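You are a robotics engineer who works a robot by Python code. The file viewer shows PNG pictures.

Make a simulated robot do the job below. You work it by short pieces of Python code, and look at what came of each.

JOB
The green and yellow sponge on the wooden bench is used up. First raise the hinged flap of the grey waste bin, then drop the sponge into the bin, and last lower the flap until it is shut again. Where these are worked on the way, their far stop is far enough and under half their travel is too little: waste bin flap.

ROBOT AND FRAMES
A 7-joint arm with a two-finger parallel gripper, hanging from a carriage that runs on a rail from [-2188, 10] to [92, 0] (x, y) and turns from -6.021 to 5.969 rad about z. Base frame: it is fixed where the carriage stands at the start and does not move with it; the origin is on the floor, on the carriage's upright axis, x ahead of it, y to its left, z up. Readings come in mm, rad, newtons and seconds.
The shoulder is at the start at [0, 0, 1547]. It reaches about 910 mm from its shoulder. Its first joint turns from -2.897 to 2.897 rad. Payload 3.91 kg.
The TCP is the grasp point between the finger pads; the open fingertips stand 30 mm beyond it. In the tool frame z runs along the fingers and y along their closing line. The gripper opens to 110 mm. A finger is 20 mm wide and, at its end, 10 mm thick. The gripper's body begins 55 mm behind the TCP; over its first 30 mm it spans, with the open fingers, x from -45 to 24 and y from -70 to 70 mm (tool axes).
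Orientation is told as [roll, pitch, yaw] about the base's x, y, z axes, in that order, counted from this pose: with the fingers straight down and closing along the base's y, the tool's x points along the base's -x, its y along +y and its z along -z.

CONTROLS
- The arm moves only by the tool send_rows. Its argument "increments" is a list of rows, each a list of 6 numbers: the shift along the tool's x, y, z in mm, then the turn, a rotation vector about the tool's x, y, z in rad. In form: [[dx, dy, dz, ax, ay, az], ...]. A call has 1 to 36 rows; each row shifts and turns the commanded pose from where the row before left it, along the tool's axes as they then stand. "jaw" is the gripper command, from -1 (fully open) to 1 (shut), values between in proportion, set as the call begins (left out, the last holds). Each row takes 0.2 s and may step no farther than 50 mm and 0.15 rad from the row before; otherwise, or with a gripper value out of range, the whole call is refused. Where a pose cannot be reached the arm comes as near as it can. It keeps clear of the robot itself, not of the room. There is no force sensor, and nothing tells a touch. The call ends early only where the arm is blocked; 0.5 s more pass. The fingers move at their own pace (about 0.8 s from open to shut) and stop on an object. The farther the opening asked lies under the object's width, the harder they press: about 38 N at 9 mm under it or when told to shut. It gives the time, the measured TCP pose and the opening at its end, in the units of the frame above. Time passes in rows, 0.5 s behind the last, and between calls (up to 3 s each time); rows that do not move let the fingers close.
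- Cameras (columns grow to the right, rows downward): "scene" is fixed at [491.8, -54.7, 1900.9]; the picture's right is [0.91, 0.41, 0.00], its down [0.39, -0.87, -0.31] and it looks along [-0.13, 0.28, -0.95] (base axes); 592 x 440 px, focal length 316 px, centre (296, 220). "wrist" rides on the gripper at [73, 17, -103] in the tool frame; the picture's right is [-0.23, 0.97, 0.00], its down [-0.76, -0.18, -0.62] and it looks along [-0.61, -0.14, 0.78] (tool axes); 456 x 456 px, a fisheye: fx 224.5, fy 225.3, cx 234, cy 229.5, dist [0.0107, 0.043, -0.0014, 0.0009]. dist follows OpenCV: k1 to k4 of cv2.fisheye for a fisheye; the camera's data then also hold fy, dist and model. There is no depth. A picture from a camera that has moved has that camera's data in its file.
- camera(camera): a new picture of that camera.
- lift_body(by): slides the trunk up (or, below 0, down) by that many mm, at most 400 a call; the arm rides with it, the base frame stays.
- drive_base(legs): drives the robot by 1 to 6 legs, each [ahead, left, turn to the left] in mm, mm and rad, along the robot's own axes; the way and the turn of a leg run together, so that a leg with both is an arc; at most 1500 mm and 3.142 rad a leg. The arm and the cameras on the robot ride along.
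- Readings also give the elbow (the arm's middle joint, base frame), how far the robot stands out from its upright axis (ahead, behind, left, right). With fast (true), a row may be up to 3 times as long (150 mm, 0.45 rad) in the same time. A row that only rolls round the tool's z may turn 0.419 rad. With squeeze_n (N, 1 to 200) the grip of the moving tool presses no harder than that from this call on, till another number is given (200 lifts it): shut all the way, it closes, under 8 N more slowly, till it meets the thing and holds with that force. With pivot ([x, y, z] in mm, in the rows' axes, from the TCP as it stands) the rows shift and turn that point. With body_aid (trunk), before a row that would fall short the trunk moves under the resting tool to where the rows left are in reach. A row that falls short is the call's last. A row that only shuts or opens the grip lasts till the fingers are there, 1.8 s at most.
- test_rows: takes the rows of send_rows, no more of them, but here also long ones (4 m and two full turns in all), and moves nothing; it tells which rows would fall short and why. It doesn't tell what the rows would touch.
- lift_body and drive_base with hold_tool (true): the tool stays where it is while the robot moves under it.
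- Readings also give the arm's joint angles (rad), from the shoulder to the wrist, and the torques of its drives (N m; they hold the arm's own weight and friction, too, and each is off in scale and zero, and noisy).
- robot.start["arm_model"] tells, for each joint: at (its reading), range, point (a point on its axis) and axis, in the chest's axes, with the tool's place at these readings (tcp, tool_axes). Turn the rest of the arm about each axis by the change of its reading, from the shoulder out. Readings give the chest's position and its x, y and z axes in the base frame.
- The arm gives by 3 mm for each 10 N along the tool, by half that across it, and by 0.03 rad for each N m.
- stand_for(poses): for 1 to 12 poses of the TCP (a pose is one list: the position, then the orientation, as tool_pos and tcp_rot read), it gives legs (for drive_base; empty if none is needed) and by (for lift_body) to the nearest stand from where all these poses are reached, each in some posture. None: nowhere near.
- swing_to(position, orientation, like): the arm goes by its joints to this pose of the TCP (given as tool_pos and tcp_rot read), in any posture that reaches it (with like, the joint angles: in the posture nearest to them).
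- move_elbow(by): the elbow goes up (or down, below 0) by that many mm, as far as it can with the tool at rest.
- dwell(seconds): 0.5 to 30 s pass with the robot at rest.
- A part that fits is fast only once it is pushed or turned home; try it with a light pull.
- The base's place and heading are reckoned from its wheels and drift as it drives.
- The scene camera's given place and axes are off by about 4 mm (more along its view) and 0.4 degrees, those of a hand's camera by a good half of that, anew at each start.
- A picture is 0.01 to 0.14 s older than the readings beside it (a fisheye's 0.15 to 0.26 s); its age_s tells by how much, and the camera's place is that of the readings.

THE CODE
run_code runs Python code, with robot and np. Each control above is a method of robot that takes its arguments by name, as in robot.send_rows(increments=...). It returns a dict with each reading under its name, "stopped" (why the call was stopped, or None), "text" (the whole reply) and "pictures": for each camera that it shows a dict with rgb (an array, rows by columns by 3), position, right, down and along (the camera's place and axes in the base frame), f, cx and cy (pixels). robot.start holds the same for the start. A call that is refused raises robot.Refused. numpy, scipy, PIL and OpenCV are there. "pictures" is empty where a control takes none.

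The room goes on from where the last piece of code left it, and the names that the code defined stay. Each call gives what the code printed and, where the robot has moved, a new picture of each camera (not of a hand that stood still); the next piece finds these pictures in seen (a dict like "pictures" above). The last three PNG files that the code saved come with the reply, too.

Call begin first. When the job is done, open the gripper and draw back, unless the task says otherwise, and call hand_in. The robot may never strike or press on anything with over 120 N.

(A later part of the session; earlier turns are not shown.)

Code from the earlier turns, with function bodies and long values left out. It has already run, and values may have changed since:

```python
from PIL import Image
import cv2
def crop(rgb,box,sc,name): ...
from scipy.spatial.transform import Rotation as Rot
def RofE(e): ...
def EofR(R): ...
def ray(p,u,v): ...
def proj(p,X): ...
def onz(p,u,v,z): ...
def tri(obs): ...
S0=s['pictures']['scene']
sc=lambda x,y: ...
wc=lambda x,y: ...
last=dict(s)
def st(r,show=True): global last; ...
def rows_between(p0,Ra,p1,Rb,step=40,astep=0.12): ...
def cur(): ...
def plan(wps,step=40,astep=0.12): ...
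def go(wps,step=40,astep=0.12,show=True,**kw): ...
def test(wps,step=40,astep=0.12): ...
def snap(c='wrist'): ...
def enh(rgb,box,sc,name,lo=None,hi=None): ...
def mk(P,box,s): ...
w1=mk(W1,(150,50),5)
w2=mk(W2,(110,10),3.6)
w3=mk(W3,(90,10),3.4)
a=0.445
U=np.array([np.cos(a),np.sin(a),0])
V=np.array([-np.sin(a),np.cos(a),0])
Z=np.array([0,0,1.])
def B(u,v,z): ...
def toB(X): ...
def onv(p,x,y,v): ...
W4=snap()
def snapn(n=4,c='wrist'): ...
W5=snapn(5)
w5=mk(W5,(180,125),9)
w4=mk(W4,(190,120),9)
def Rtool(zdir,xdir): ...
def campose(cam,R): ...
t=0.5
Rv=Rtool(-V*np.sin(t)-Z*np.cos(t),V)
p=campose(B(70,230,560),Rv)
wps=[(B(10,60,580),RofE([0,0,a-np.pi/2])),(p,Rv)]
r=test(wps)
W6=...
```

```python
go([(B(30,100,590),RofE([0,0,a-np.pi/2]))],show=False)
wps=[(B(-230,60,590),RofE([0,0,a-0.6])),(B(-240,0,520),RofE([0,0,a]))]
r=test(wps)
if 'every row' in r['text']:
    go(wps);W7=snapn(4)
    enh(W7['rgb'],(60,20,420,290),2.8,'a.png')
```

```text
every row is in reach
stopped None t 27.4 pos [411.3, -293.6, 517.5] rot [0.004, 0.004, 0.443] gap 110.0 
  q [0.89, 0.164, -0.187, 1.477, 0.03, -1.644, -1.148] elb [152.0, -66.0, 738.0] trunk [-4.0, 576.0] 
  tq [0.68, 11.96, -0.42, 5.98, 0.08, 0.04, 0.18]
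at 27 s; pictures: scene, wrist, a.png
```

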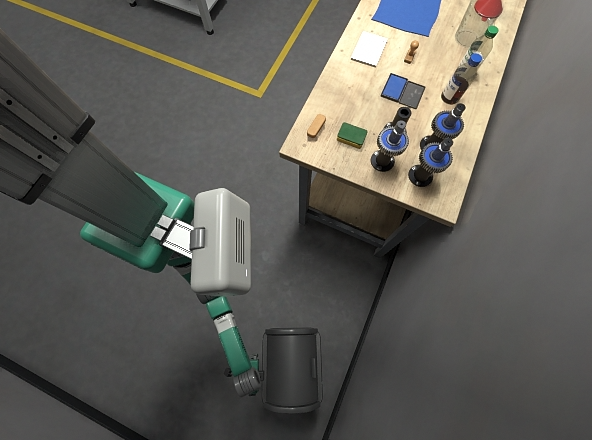

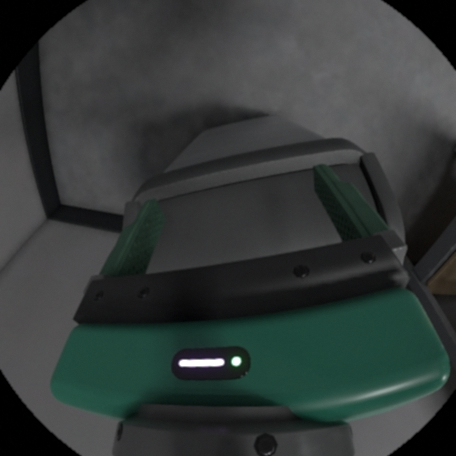

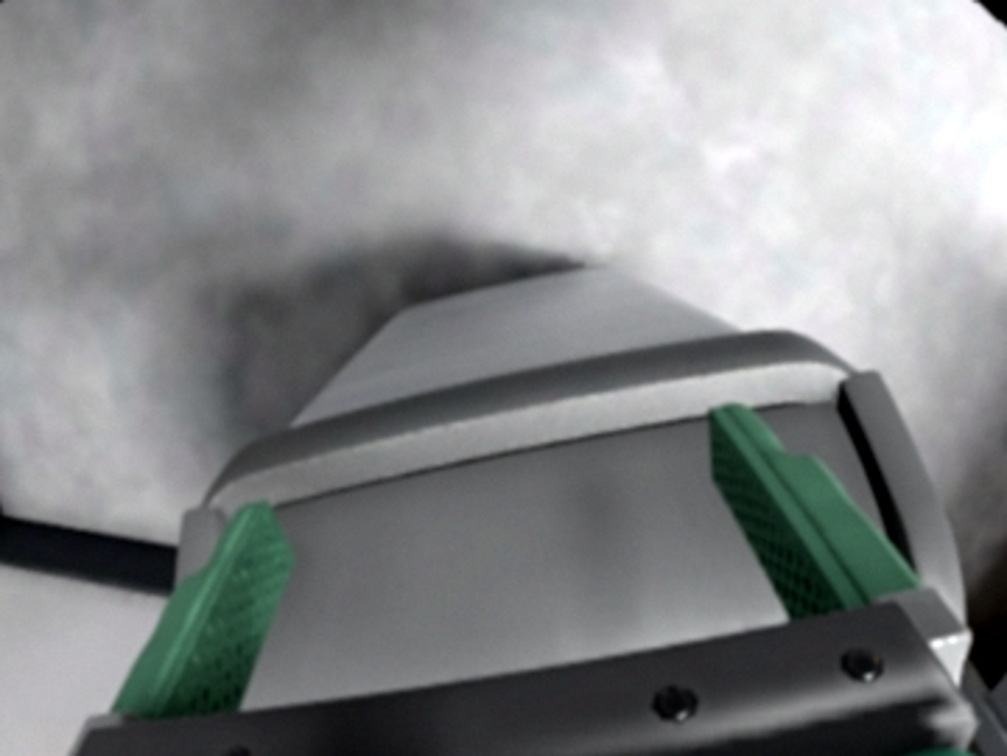

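```python
w7=mk(W7,(60,20),2.8);w5b=mk(W5,(60,40),3);w6=mk(W6,(100,90),5);w4b=mk(W4,(130,60),4.5)
def T(n,*o):
    X,e=tri(list(o));print(n,toB(X),e);return toB(X)
T('front +v',w5b(213,372),w6(358,78),w3(487,332))
T('front -v',w5b(830,248),w6(665,660),w4b(588,778))
T('back +v',w7(837,402),w2(553,55),w1(582,138))
T('fin o+',w5(135,408),w4(318,176),w6(495,622))
T('fin i+',w5(180,495),w4(182,183),w6(425,600))
T('fin o-',w5(787,268),w4(465,767),w6(587,748))
go([(B(-240,60,580),RofE([0,0,a-0.5]))],show=False)
t=0.45
Rv=Rtool(-V*np.sin(t)-Z*np.cos(t),V)
p=B(-92,240,440)
wps=[(B(-92,260,580),Rv),(p,Rv)]
r=test(wps)
if 'every row' in r['text']:
    go(wps);W8=snapn(4)
    enh(W8['rgb'],(60,20,420,290),2.8,'a.png')
```

```text
front +v [ 15.229 133.921 402.242] [0.9, 0.9, 1.4]
front -v [  13.03  -131.234  387.216] [2.2, 2.2, 3.8]
back +v [-198.541  137.938  397.116] [1.0, 1.7, 2.5]
fin o+ [  5.181  40.686 454.156] [0.7, 1.0, 0.5]
fin i+ [ -9.923  41.07  445.836] [0.8, 1.2, 0.6]
fin o- [  4.99  -32.353 454.431] [1.4, 1.0, 1.2]
every row is in reach
stopped None t 32.1 pos [439.2, -10.2, 439.3] rot [-0.006, -0.453, -1.121] gap 110.0 
  q [0.737, -0.19, -0.775, 1.51, -0.579, -1.229, 1.297] elb [73.0, 49.1, 727.1] trunk [-4.0, 576.0] 
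  tq [0.29, 2.92, -1.77, 5.92, -0.21, 0.19, 0.13]
at 32 s; pictures: scene, wrist, a.png
```

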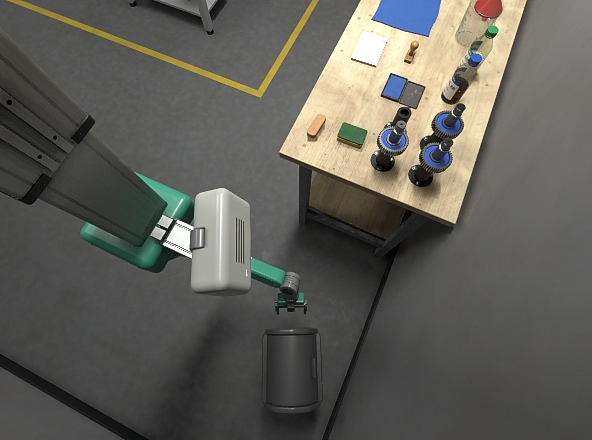

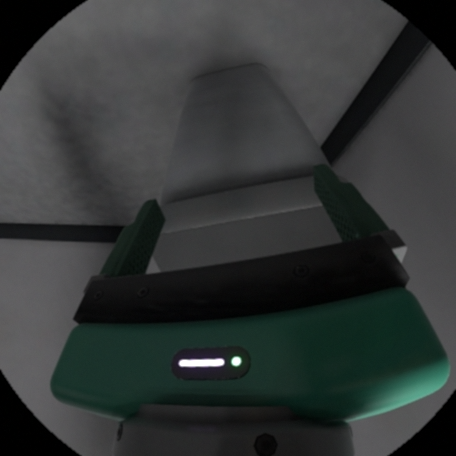

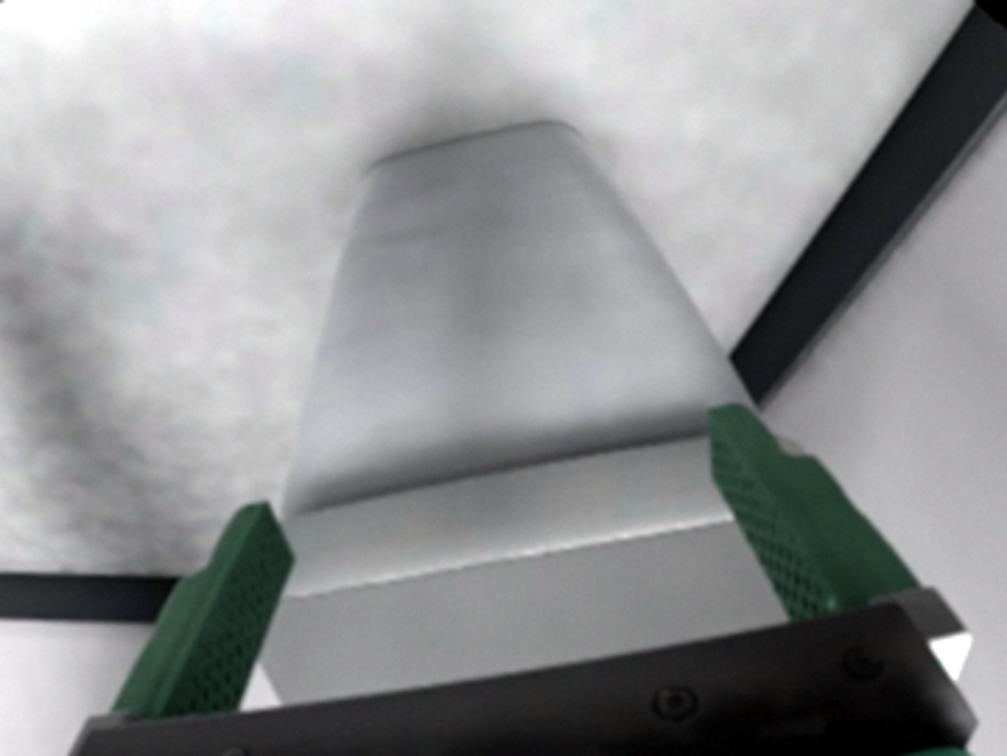

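```python
t=0.85
Rv=Rtool(-V*np.sin(t)-Z*np.cos(t),V)
wps=[(B(-92,240,510),Rv)]
r=test(wps)
if 'every row' in r['text']:
    go(wps);W9=snapn(4)
    enh(W9['rgb'],(90,50,390,290),3.4,'a.png')
```

```text
every row is in reach
stopped None t 33.6 pos [444.2, -12.6, 510.2] rot [-0.002, -0.85, -1.12] gap 110.0 
  q [0.63, -0.262, -0.796, 1.609, -1.045, -1.271, 1.496] elb [47.1, 59.8, 731.9] trunk [-4.0, 576.0] 
  tq [0.13, 1.81, -2.77, 5.73, -0.7, -0.03, 0.16]
at 34 s; pictures: scene, wrist, a.png
```

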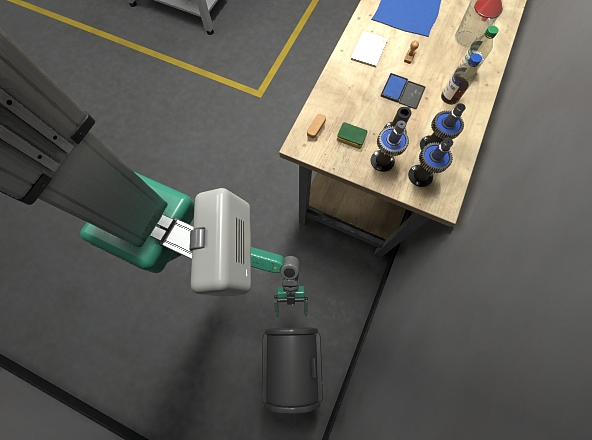

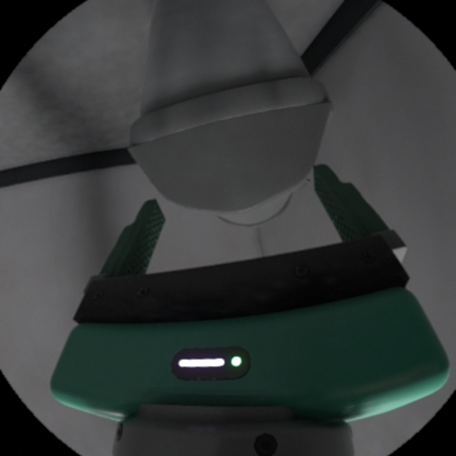

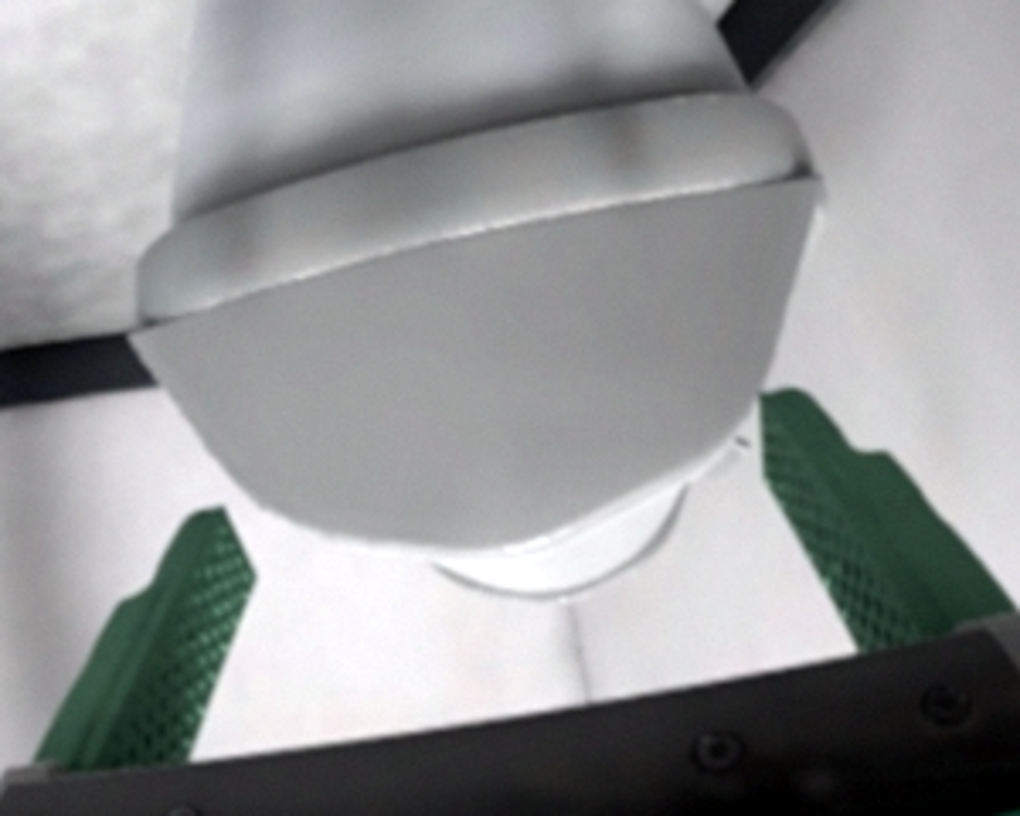

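```python
w9=mk(W9,(90,50),3.4)
T('cheek back outer',w9(127,335),w7(878,372),w2(578,10))
T('cheek front outer',w9(820,178),w5b(175,360),w3(492,272))
for pt in [(127,335),(190,425),(255,503),(340,538),(430,550),(510,547),(600,522),(690,470),(755,400),(790,290),(820,178)]: print(onv(*w9(*pt),154))
print('far cheek')
for pt in [(435,565),(490,592),(550,598),(610,580),(660,540),(687,488)]: print(onv(*w9(*pt),-130))
def Rg(beta,flip=False):
    # beta: direction from tip to wrist in the (u,z) plane, rad
    z=-(np.cos(beta)*U+np.sin(beta)*Z); y=V*(-1 if flip else 1)
    return np.stack([np.cross(y,z),y,z],1)
for b in (90,100,105,110,120):
  for flip in (False,True):
    R=Rg(np.radians(b),flip); tip=B(6,4,440); p=tip-R[:,2]*30
    r=robot.stand_for(poses=[[float(x) for x in list(p)+list(EofR(R))]])
    print(b,flip,r['text'])
```

```text
cheek back outer [-209.967  158.308  395.804] [0.0, 0.2, 0.1]
cheek front outer [ 22.913 155.717 393.54 ] [1.7, 2.0, 2.0]
[-212.838  154.     393.188]
[-189.949  154.     433.405]
[-169.759  154.     464.297]
[-143.995  154.     480.664]
[-117.937  154.     489.416]
[-95.331 154.    492.899]
[-69.413 154.    490.646]
[-41.742 154.    480.719]
[-18.662 154.    463.819]
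[  0.81  154.    431.647]
[ 22.336 154.    394.124]
far cheek
[-174.945 -130.     455.126]
[-141.591 -130.     479.469]
[-103.501 -130.     490.336]
[ -63.097 -130.     485.791]
[ -26.26  -130.     466.052]
[  -1.987 -130.     435.586]
90 False legs: None
by: None
90 True legs: None
by: None
100 False legs: None
by: None
100 True legs: None
by: None
105 False legs: None
by: None
105 True legs: None
by: None
110 False legs: None
by: None
110 True legs: None
by: None
120 False legs: []
by: 0.0
120 True legs: []
by: 0.0
at 34 s; pictures: scene, wrist
```

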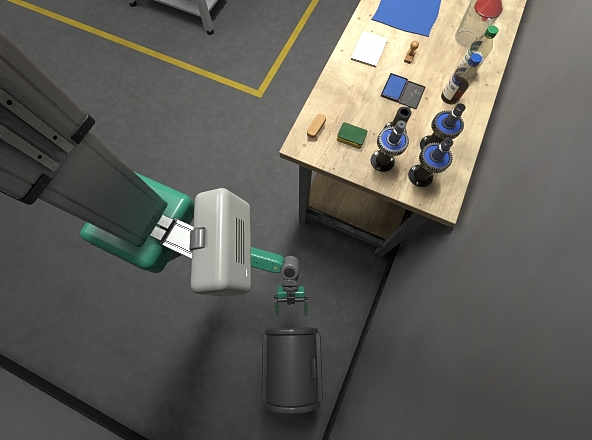

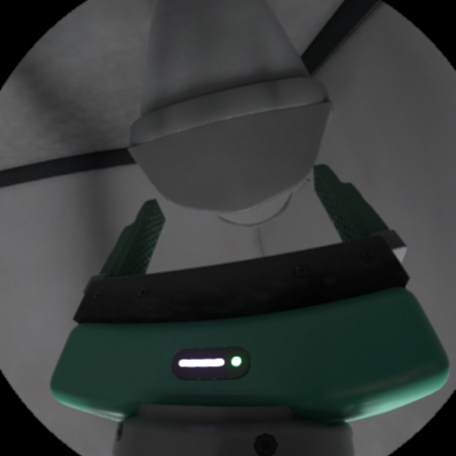

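```python
go([(B(-92,220,600),RofE([0,0,a-np.pi/2]))],show=False)
st(robot.drive_base(legs=[[8,0,0]]));print(last['robot x, y, heading'],last['chest position'])
for b in (100,105,110,115):
    R=Rg(np.radians(b),True); tip=B(6,4,443); p=tip-R[:,2]*30
    print(b);test([(B(-60,40,600),R),(p-R[:,2]*60,R),(p,R)])
```

```text
stopped None t 36.5 pos [450.8, -33.0, 599.2] rot [0.003, 0.0, -1.125] gap 110.0 
  q [0.881, -0.044, -0.771, 1.941, -0.03, -1.904, 1.002] elb [116.0, 6.8, 725.9] trunk [-4.0, 576.0] 
  tq [0.57, 5.54, -1.25, 5.93, 0.17, 0.06, 0.1]
[86.4, -7.9, -0.006] [87.4, 0.4, 1082.0]
100
every row is in reach
105
every row is in reach
110
every row is in reach
115
every row is in reach
at 36 s; pictures: scene, wrist
```

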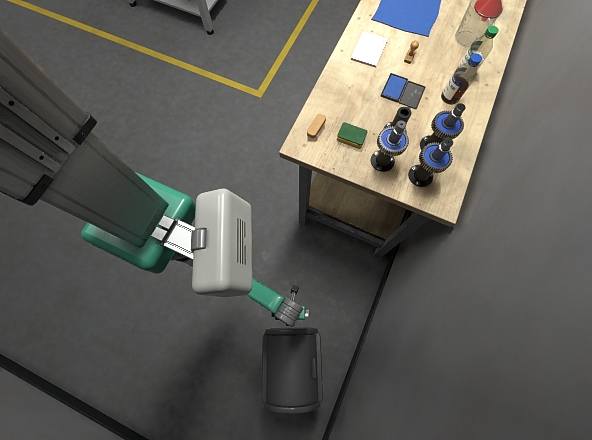

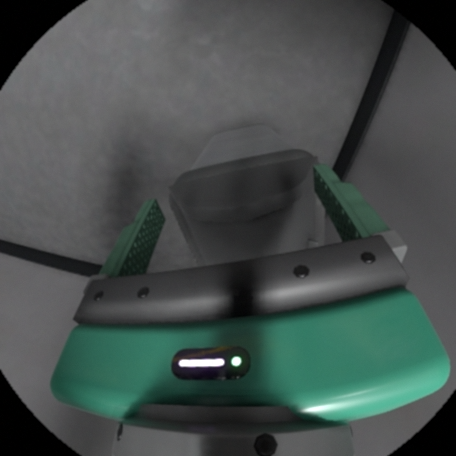

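```python
R=Rg(np.radians(105),True); tip=B(6,4,443); p=tip-R[:,2]*30
go([(B(-60,40,600),R),(p-R[:,2]*60,R)])
Wa=snapn(4)
go([(p-R[:,2]*25+U*8,R)],step=15)
Wb=snapn(4)
fin=[B(5,40.7,453),B(-10.5,41,444.5),B(-10.5,-32.5,444.5),B(5,-33,453)]
def over(P,pts,box,s,name):
    enh(P['rgb'],box,s,name);im=np.array(Image.open(name))
    for q in proj(P,pts):
        cv2.circle(im,(int((q[0]-box[0]+.5)*s),int((q[1]-box[1]+.5)*s)),4,(255,0,0),1)
    Image.fromarray(im).save(name)
over(Wa,fin,(140,130,340,260),5,'a.png');over(Wb,fin,(140,130,340,260),5,'b.png')
```

```text
stopped None t 40.4 pos [610.0, -193.2, 530.1] rot [-0.004, 0.265, -2.699] gap 110.0 
  q [0.744, 0.449, -0.504, 1.14, 0.394, -1.347, 2.384] elb [236.6, -110.1, 776.0] trunk [-4.0, 576.0] 
  tq [0.9, 16.37, 1.33, 5.99, 0.35, 0.27, 0.1]
stopped None t 41.5 pos [626.4, -185.8, 496.5] rot [0.007, 0.263, -2.695] gap 110.0 
  q [0.665, 0.51, -0.496, 0.942, 0.417, -1.204, 2.381] elb [258.6, -110.4, 788.5] trunk [-4.0, 576.0] 
  tq [0.83, 16.85, 1.02, 5.76, 0.32, 0.14, 0.15]
at 42 s; pictures: scene, wrist, a.png, b.png
```

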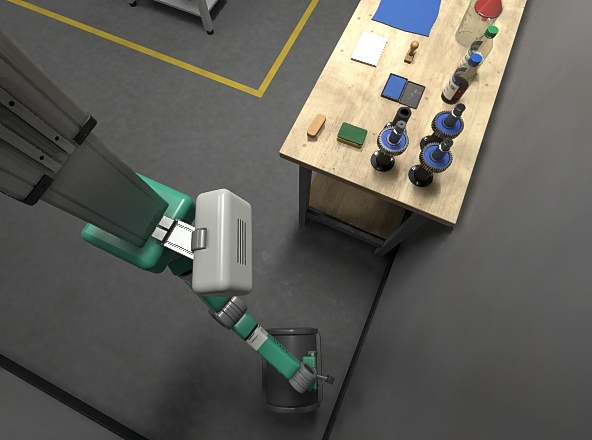

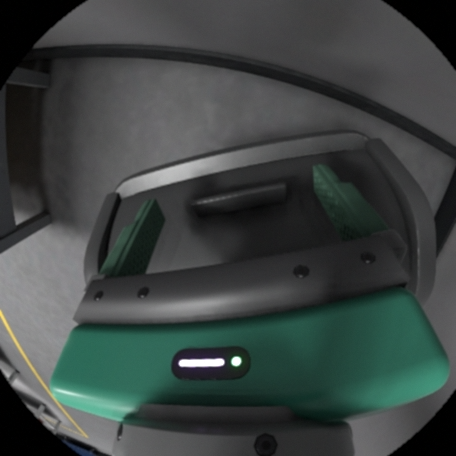

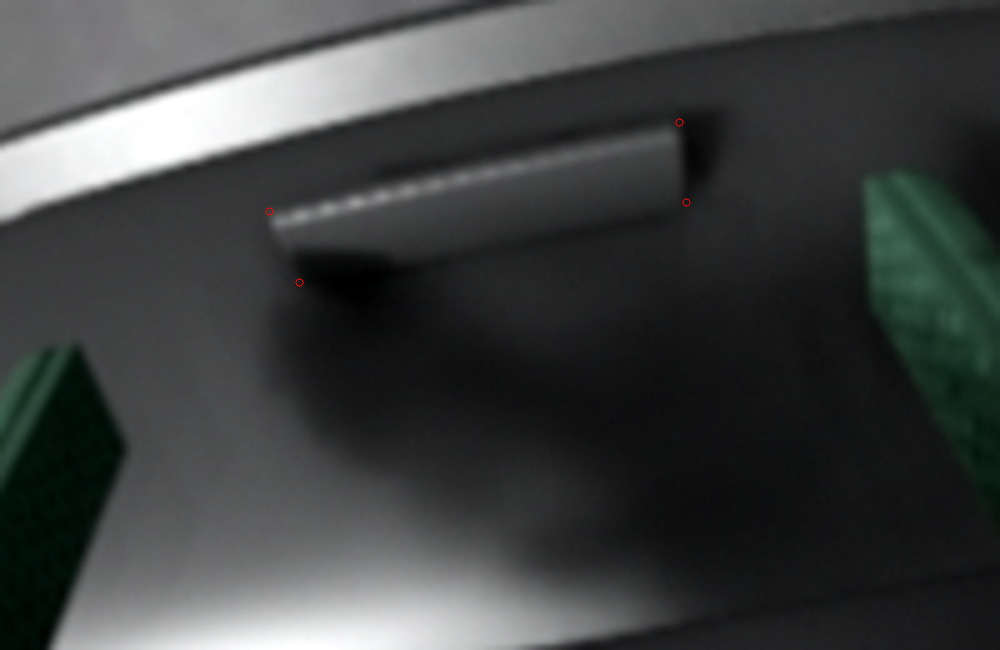

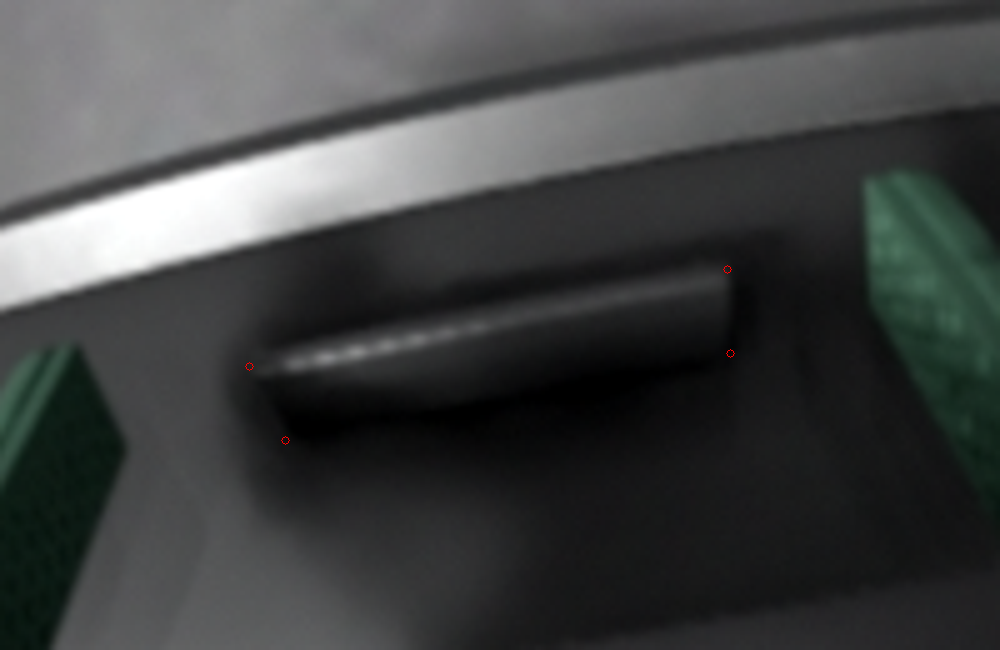

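```python
p_,R_=cur()
pts=[p_+R_@np.array([x,y,z]) for x in(-10,10) for y in(-55,55) for z in (30,10)]
over(Wb,pts,(100,140,380,290),3.6,'a.png')
def ony(P,px,py,y):
    o,d=ray(P,px,py);o=R_.T@(o-p_);d=R_.T@d;return o+d*(y-o[1])/d[1]
wb=mk(Wb,(140,130),5)
for pt,y in [((78,345),-55),((127,447),-55),((865,180),55),((871,303),55),((50,648),-55),((998,510),55)]:
    q=wb(*pt);print(ony(Wb,q[1],q[2],y))
```

```text
[ 10.497 -55.     29.535]
[ -7.78  -55.     29.533]
[ 9.727 55.    31.218]
[-9.156 55.    31.283]
[ -7.919 -55.    -11.981]
[ -6.997  55.    -17.285]
at 42 s; pictures: a.png
```

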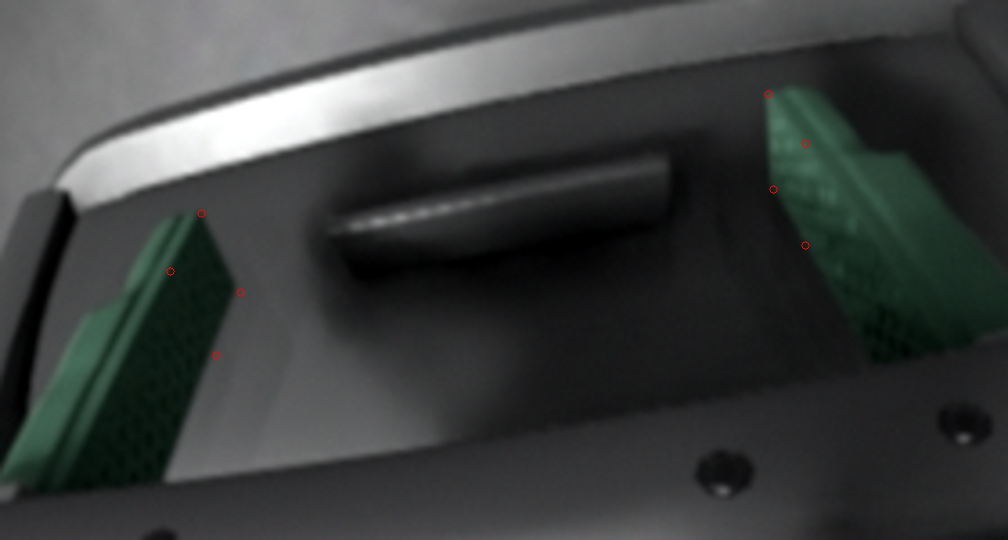

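```python
def tipB():
    p_,R_=cur();return toB(p_+R_[:,2]*30)
def jaw(gap): return float(1-2*gap/110)
tip=B(6.5,4,440.5);p=tip-R[:,2]*30
go([(p,R)],step=7,jaw=jaw(92))
print(tipB())
Wc=snapn(3)
over(Wc,fin,(130,140,350,280),4.5,'a.png')
```

```text
stopped None t 42.8 pos [624.8, -185.1, 468.4] rot [-0.004, 0.255, -2.698] gap 92.0 
  q [0.625, 0.548, -0.482, 0.792, 0.443, -1.114, 2.351] elb [268.2, -111.6, 795.9] trunk [-4.0, 576.0] 
  tq [0.74, 17.37, 0.68, 5.44, 0.31, 0.12, 0.18]
[  6.573   5.458 439.37 ]
at 43 s; pictures: scene, wrist, a.png
```

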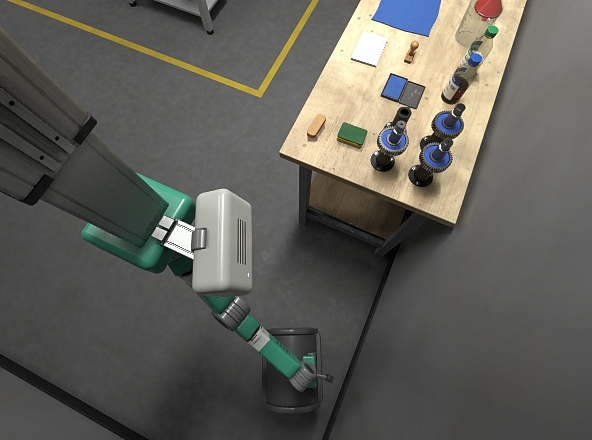

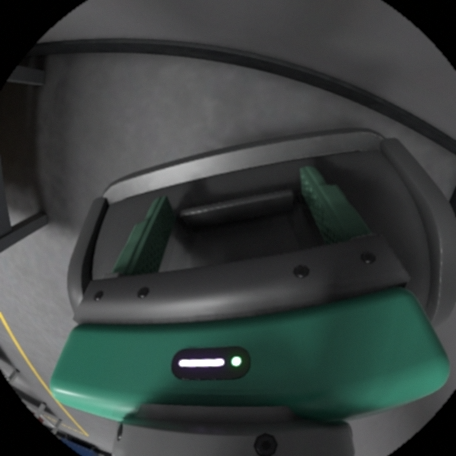

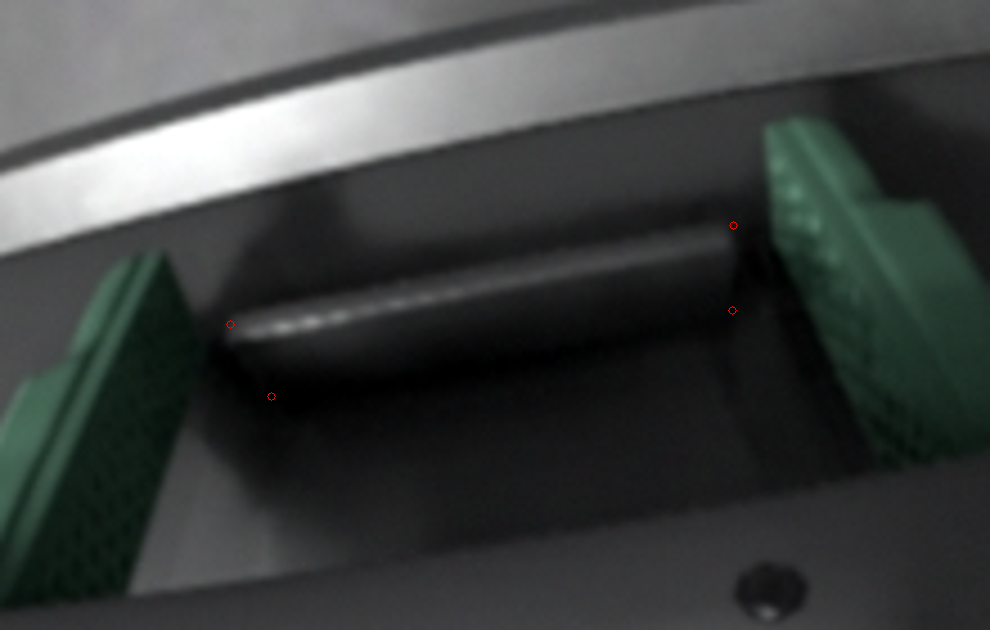

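```python
st(robot.send_rows(increments=[[0]*6]*5,jaw=1,squeeze_n=15))
Wd=snapn(3);Sd=snapn(3,'scene');print(tipB())
over(Wd,fin,(130,140,350,280),4.5,'a.png')
if last['finger_gap']>65:
    p_,R_=cur()
    go([(p_-3.5*U+14*Z,None)],step=4)
    We=snapn(3);Se=snapn(3,'scene');print(tipB())
    over(We,fin,(60,90,456,330),2.5,'b.png')
```

```text
stopped None t 45.0 pos [625.0, -186.0, 469.2] rot [-0.004, 0.255, -2.698] gap 75.0 
  q [0.625, 0.55, -0.482, 0.791, 0.443, -1.114, 2.351] elb [270.2, -111.8, 795.5] trunk [-4.0, 576.0] 
  tq [0.8, 17.64, 1.02, 5.3, 0.31, 0.23, 0.17]
[  6.366   4.56  440.17 ]
stopped None t 46.2 pos [623.3, -187.2, 483.6] rot [0.0, 0.259, -2.697] gap 75.0 
  q [0.653, 0.518, -0.48, 0.885, 0.424, -1.169, 2.358] elb [260.2, -110.5, 788.9] trunk [-4.0, 576.0] 
  tq [1.62, 18.68, 1.68, 5.24, 0.04, 0.03, 0.14]
[  4.431   4.096 454.601]
at 46 s; pictures: scene, wrist, a.png, b.png
```

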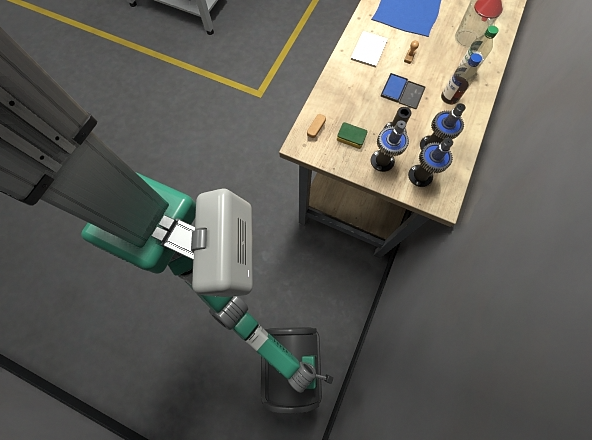

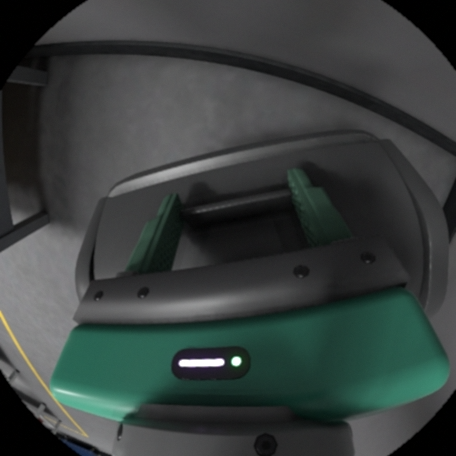

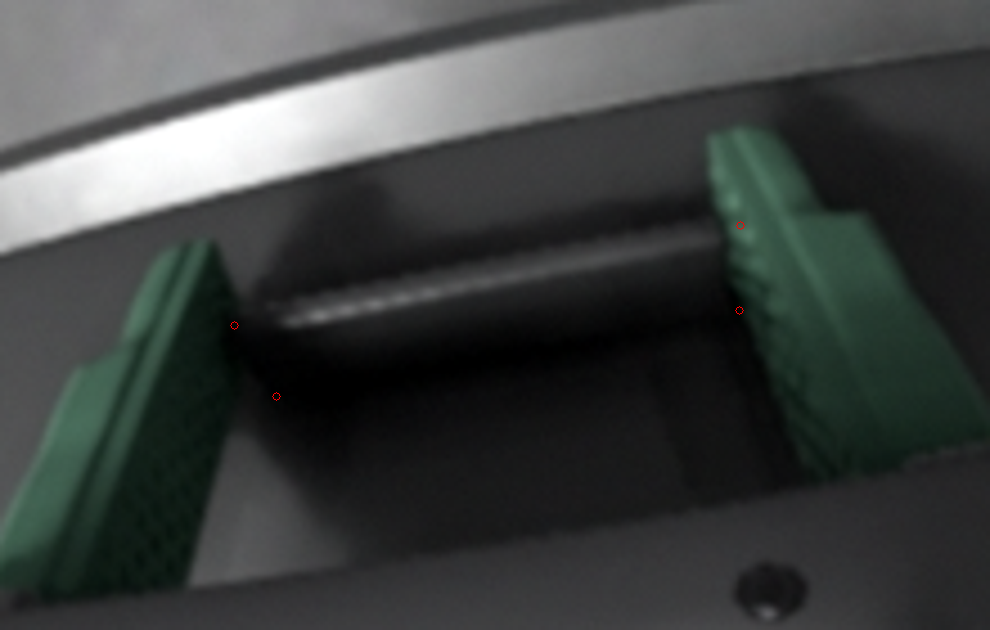

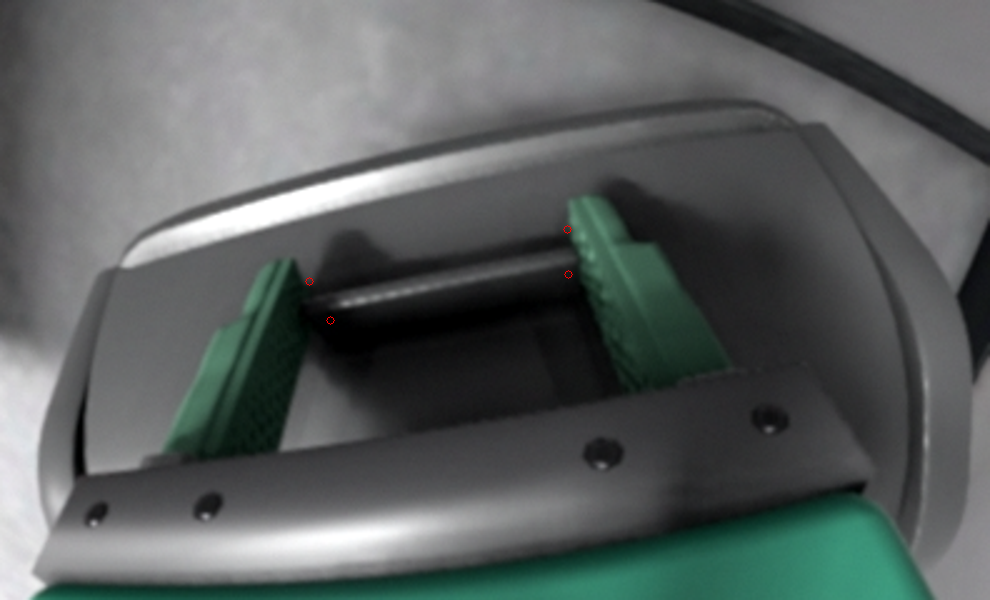

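```python
def side(Ps,box,s,name,lo=20,hi=130):
    ims=[]
    for P in Ps:
        enh(P['rgb'],box,s,'t.png',lo,hi);ims.append(np.array(Image.open('t.png')))
    Image.fromarray(np.hstack(ims)).save(name)
side([Sd,Se],(250,315,335,425),7,'a.png')
side([Wd,We],(50,110,456,330),1.7,'b.png',10,160)
import os;os.remove('t.png')
```

```text
at 46 s; pictures: a.png, b.png
```

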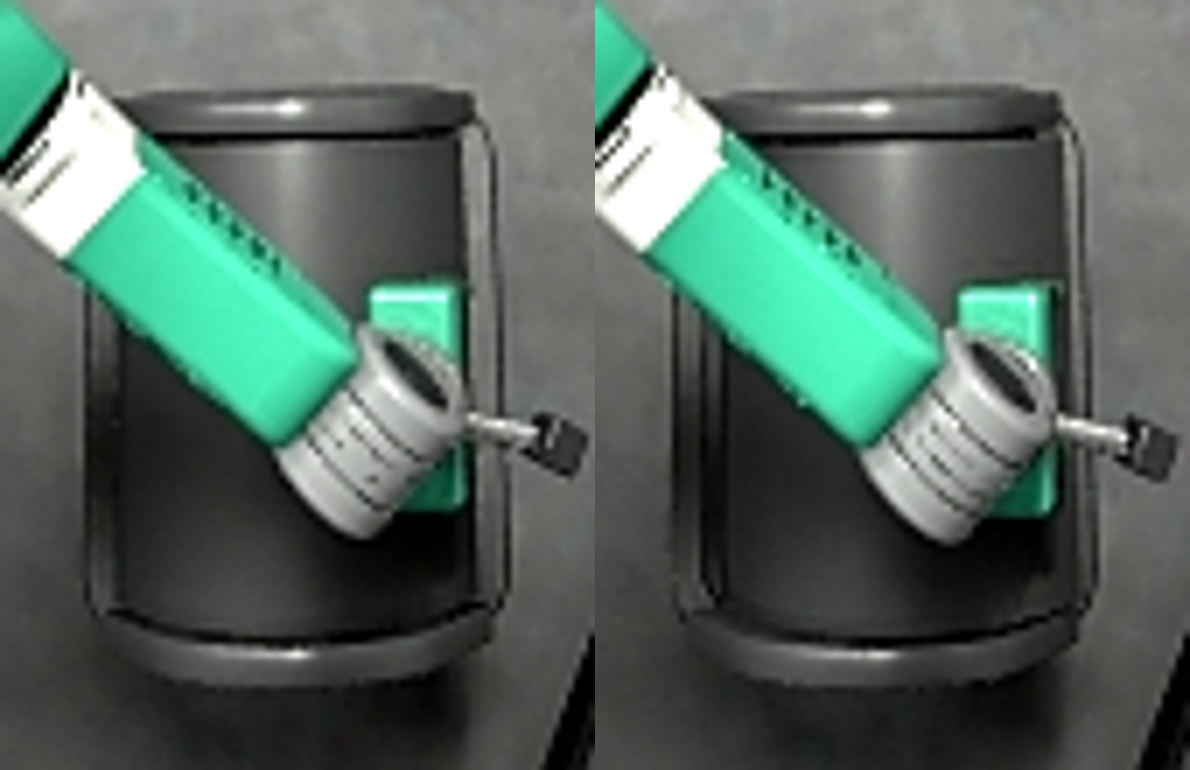

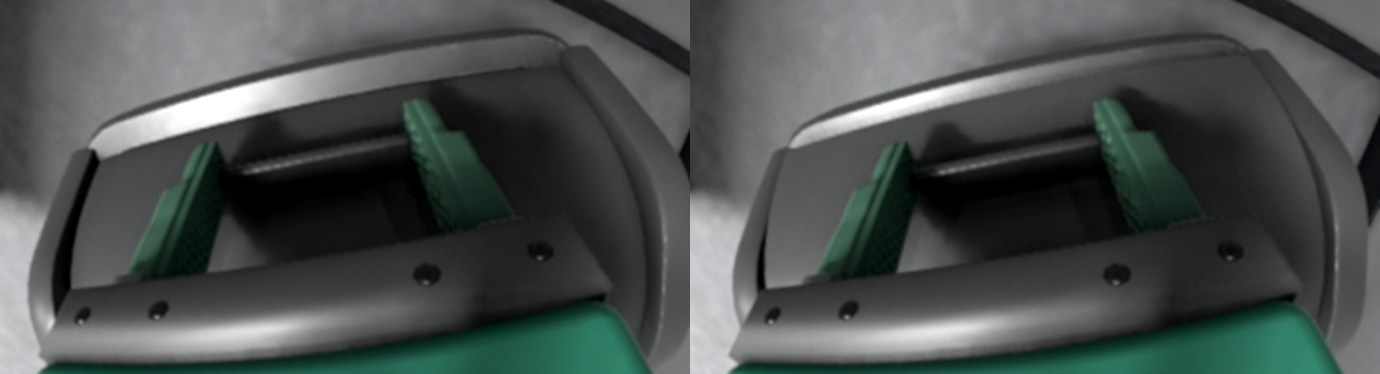

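```python
from scipy.optimize import minimize
from scipy.ndimage import map_coordinates,gaussian_filter
def shift(Pa,Pb,box):
    A=gaussian_filter(np.asarray(Pa['rgb'],float).mean(2),0.6);Bm=gaussian_filter(np.asarray(Pb['rgb'],float).mean(2),0.6)
    yy,xx=np.mgrid[box[1]:box[3],box[0]:box[2]];t=A[yy,xx];t=t-gaussian_filter(t,3);t=(t-t.mean())/t.std()
    def f(d):
        w=map_coordinates(Bm,[yy+d[1],xx+d[0]],order=3,prefilter=False);w=w-gaussian_filter(w,3);return -np.mean(t*(w-w.mean())/w.std())
    best=min(((f((i,j)),i,j) for i in range(-5,6) for j in range(-4,5)))
    r=minimize(f,best[1:],method='Nelder-Mead',options=dict(initial_simplex=np.array(best[1:])+np.array([[0,0],[.5,0],[0,.5]])))
    return np.round(r.x*4.7,1),round(-r.fun,2)
boxes=[(260,396,272,414),(312,396,326,414),(312,324,325,342)]
def binshift(P): print('bin shift mm (u, -v)',[shift(Sd,P,b) for b in boxes])
binshift(Se)
p_,R_=cur()
go([(p_+5.5*U,None)],step=3)
Sf=snapn(3,'scene');binshift(Sf);print(tipB())
def arc(th,n,H=(-93.5,478),k=1.0,G=None):
    # rotate grip point about the hinge by th (rad); tool turns by k*th
    p_,R_=cur();g=np.array([-4,0,21.]) if G is None else G
    c=B(H[0],0,H[1]);g0=p_+R_@g;w=[]
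    for i in range(1,n+1):
        Q=Rot.from_rotvec(-V*th*i/n).as_matrix();Qk=Rot.from_rotvec(-V*k*th*i/n).as_matrix()
        Rn=Qk@R_;w.append((c+Q@(g0-c)-Rn@g,Rn))
    return w
test(arc(np.radians(80),16))
```

```text
bin shift mm (u, -v) [(array([-3. , -1.2]), np.float64(0.77)), (array([-5.9,  2.8]), np.float64(0.74)), (array([-1.4,  0.6]), np.float64(0.72))]
stopped None t 46.8 pos [628.2, -184.4, 483.6] rot [0.0, 0.26, -2.698] gap 75.0 
  q [0.637, 0.536, -0.478, 0.857, 0.429, -1.157, 2.365] elb [267.3, -111.1, 791.1] trunk [-4.0, 576.0] 
  tq [1.85, 19.19, 1.67, 5.68, -0.12, 0.08, 0.09]
bin shift mm (u, -v) [(array([ 1.6, -1.9]), np.float64(0.73)), (array([-2.5,  4.1]), np.float64(0.68)), (array([2., 0.]), np.float64(0.58))]
[ 10.088   4.506 454.608]
every row is in reach
at 47 s; pictures: scene, wrist
```

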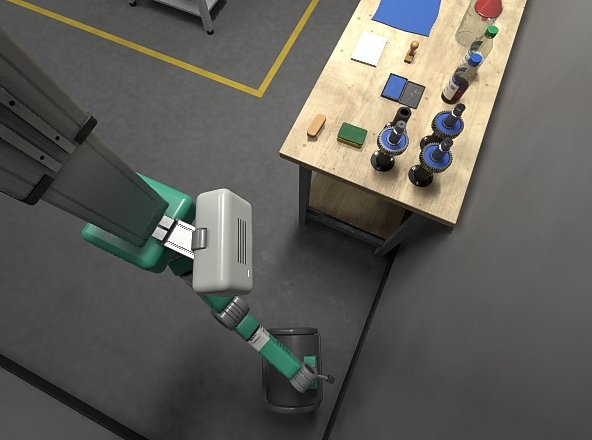

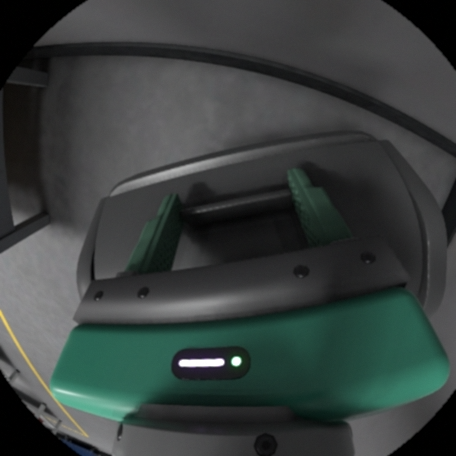

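```python
def shiftx(Pa,Pb,box,axis=0):
    A=np.asarray(Pa['rgb'],float).mean(2);Bm=np.asarray(Pb['rgb'],float).mean(2)
    A=gaussian_filter(A,.6);Bm=gaussian_filter(Bm,.6)
    yy,xx=np.mgrid[box[1]:box[3],box[0]:box[2]];t=A[yy,xx];t=t-t.mean(1-axis,keepdims=True);t/=t.std()
    ds=np.arange(-4,4.01,.05);c=[]
    for d in ds:
        w=map_coordinates(Bm,[yy+d*axis,xx+d*(1-axis)],order=1);w=w-w.mean(1-axis,keepdims=True);c.append(np.mean(t*w)/w.std())
    i=int(np.argmax(c));return round(float(ds[i]*4.7),1),round(float(c[i]),2)
def binshift(P): print('bin shift mm: left rim',shiftx(S0,P,(258,372,266,402)),'right rim',shiftx(S0,P,(318,334,325,350)),'cheek hl',shiftx(S0,P,(284,406,300,411)),'v',shiftx(S0,P,(275,408,310,417),1))
for P in(Sd,Se,Sf):binshift(P)
def step(deg,name='a.png',n=None,**kw):
    n=n or max(2,int(np.ceil(abs(deg)/3)))
    go(arc(np.radians(deg),n,**kw));S=snapn(3,'scene');binshift(S);print('tip',tipB())
    side([Sd,S],(245,315,345,425),6,name);os.remove('t.png');return S
Sg=step(12)
```

```text
bin shift mm: left rim (2.6, 0.74) right rim (-0.2, 0.99) cheek hl (-0.0, 0.95) v (-0.0, 0.99)
bin shift mm: left rim (-3.3, 0.76) right rim (-4.7, 0.6) cheek hl (-7.5, 0.94) v (-0.0, 0.97)
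bin shift mm: left rim (1.4, 0.74) right rim (-16.5, 0.25) cheek hl (-0.7, 0.95) v (-0.0, 0.99)
stopped None t 48.1 pos [626.9, -184.4, 502.4] rot [-0.003, 0.467, -2.696] gap 75.0 
  q [0.754, 0.422, -0.482, 1.045, 0.557, -1.112, 2.246] elb [228.1, -107.1, 775.7] trunk [-4.0, 576.0] 
  tq [1.97, 14.88, 1.67, 5.53, 0.29, 0.14, 0.08]
bin shift mm: left rim (2.3, 0.78) right rim (-0.5, 0.25) cheek hl (1.9, 0.76) v (-0.0, 0.96)
tip [ 14.709   5.175 475.612]
at 48 s; pictures: scene, wrist, a.png
```

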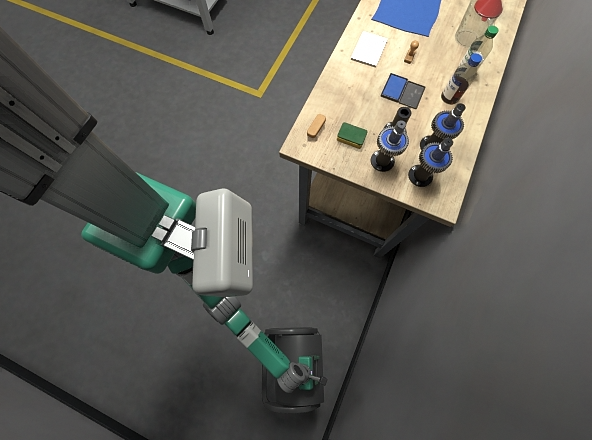

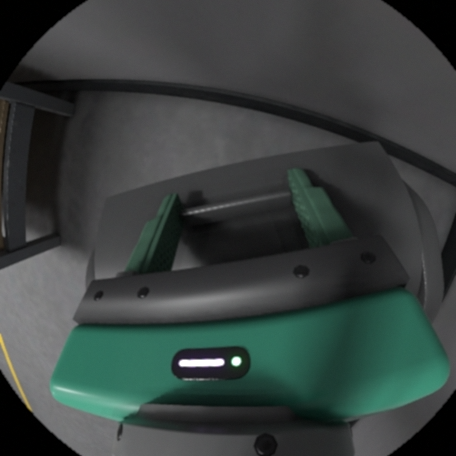

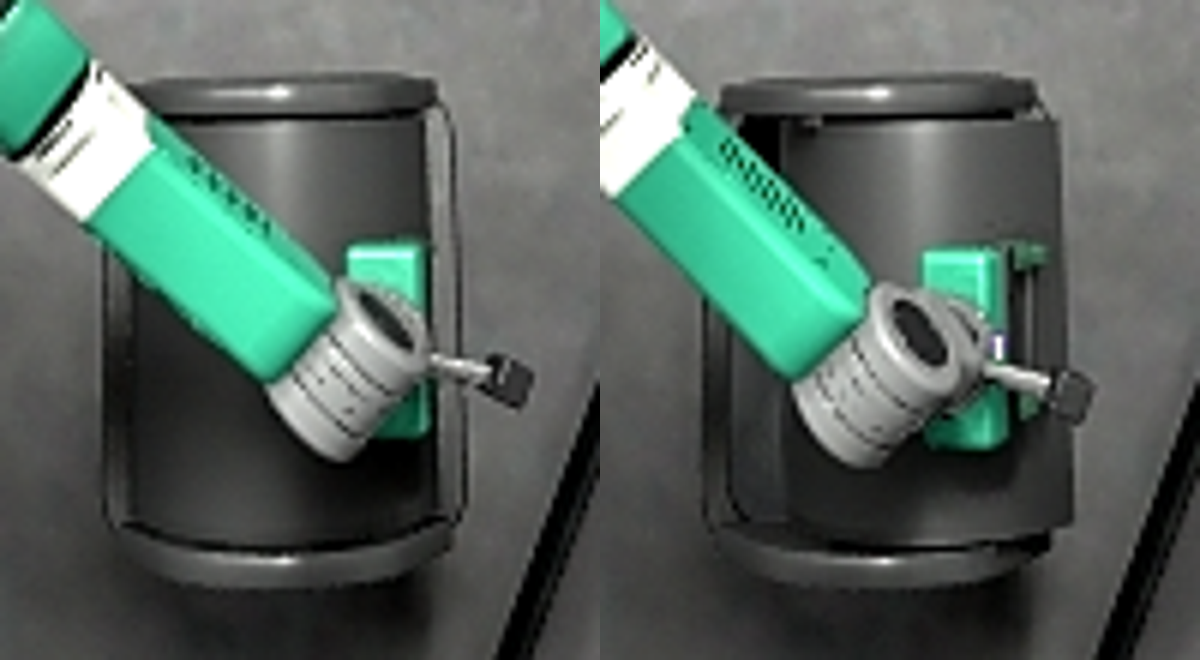

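```python
S=step(12,'a.png'); S=step(10,'b.png')
```

```text
stopped None t 49.4 pos [619.2, -188.9, 522.6] rot [0.0, 0.673, -2.692] gap 75.0 
  q [0.824, 0.328, -0.422, 1.161, 0.716, -1.073, 2.073] elb [201.5, -100.3, 756.1] trunk [-4.0, 576.0] 
  tq [2.01, 14.65, 1.47, 6.7, 0.16, 0.65, 0.07]
bin shift mm: left rim (-3.1, 0.58) right rim (4.7, 0.23) cheek hl (-0.5, 0.87) v (0.9, 0.98)
tip [ 11.015   4.415 499.141]
stopped None t 50.7 pos [610.9, -192.6, 537.0] rot [-0.001, 0.852, -2.692] gap 74.5 
  q [0.869, 0.265, -0.37, 1.21, 0.892, -1.051, 1.904] elb [181.0, -86.8, 747.2] trunk [-4.0, 576.0] 
  tq [0.83, 13.32, 0.93, 5.75, 0.65, 0.06, 0.08]
bin shift mm: left rim (-0.9, 0.16) right rim (-7.1, 0.27) cheek hl (-2.8, 0.93) v (2.3, 0.97)
tip [  5.809   4.696 517.246]
at 51 s; pictures: scene, wrist, a.png, b.png
```

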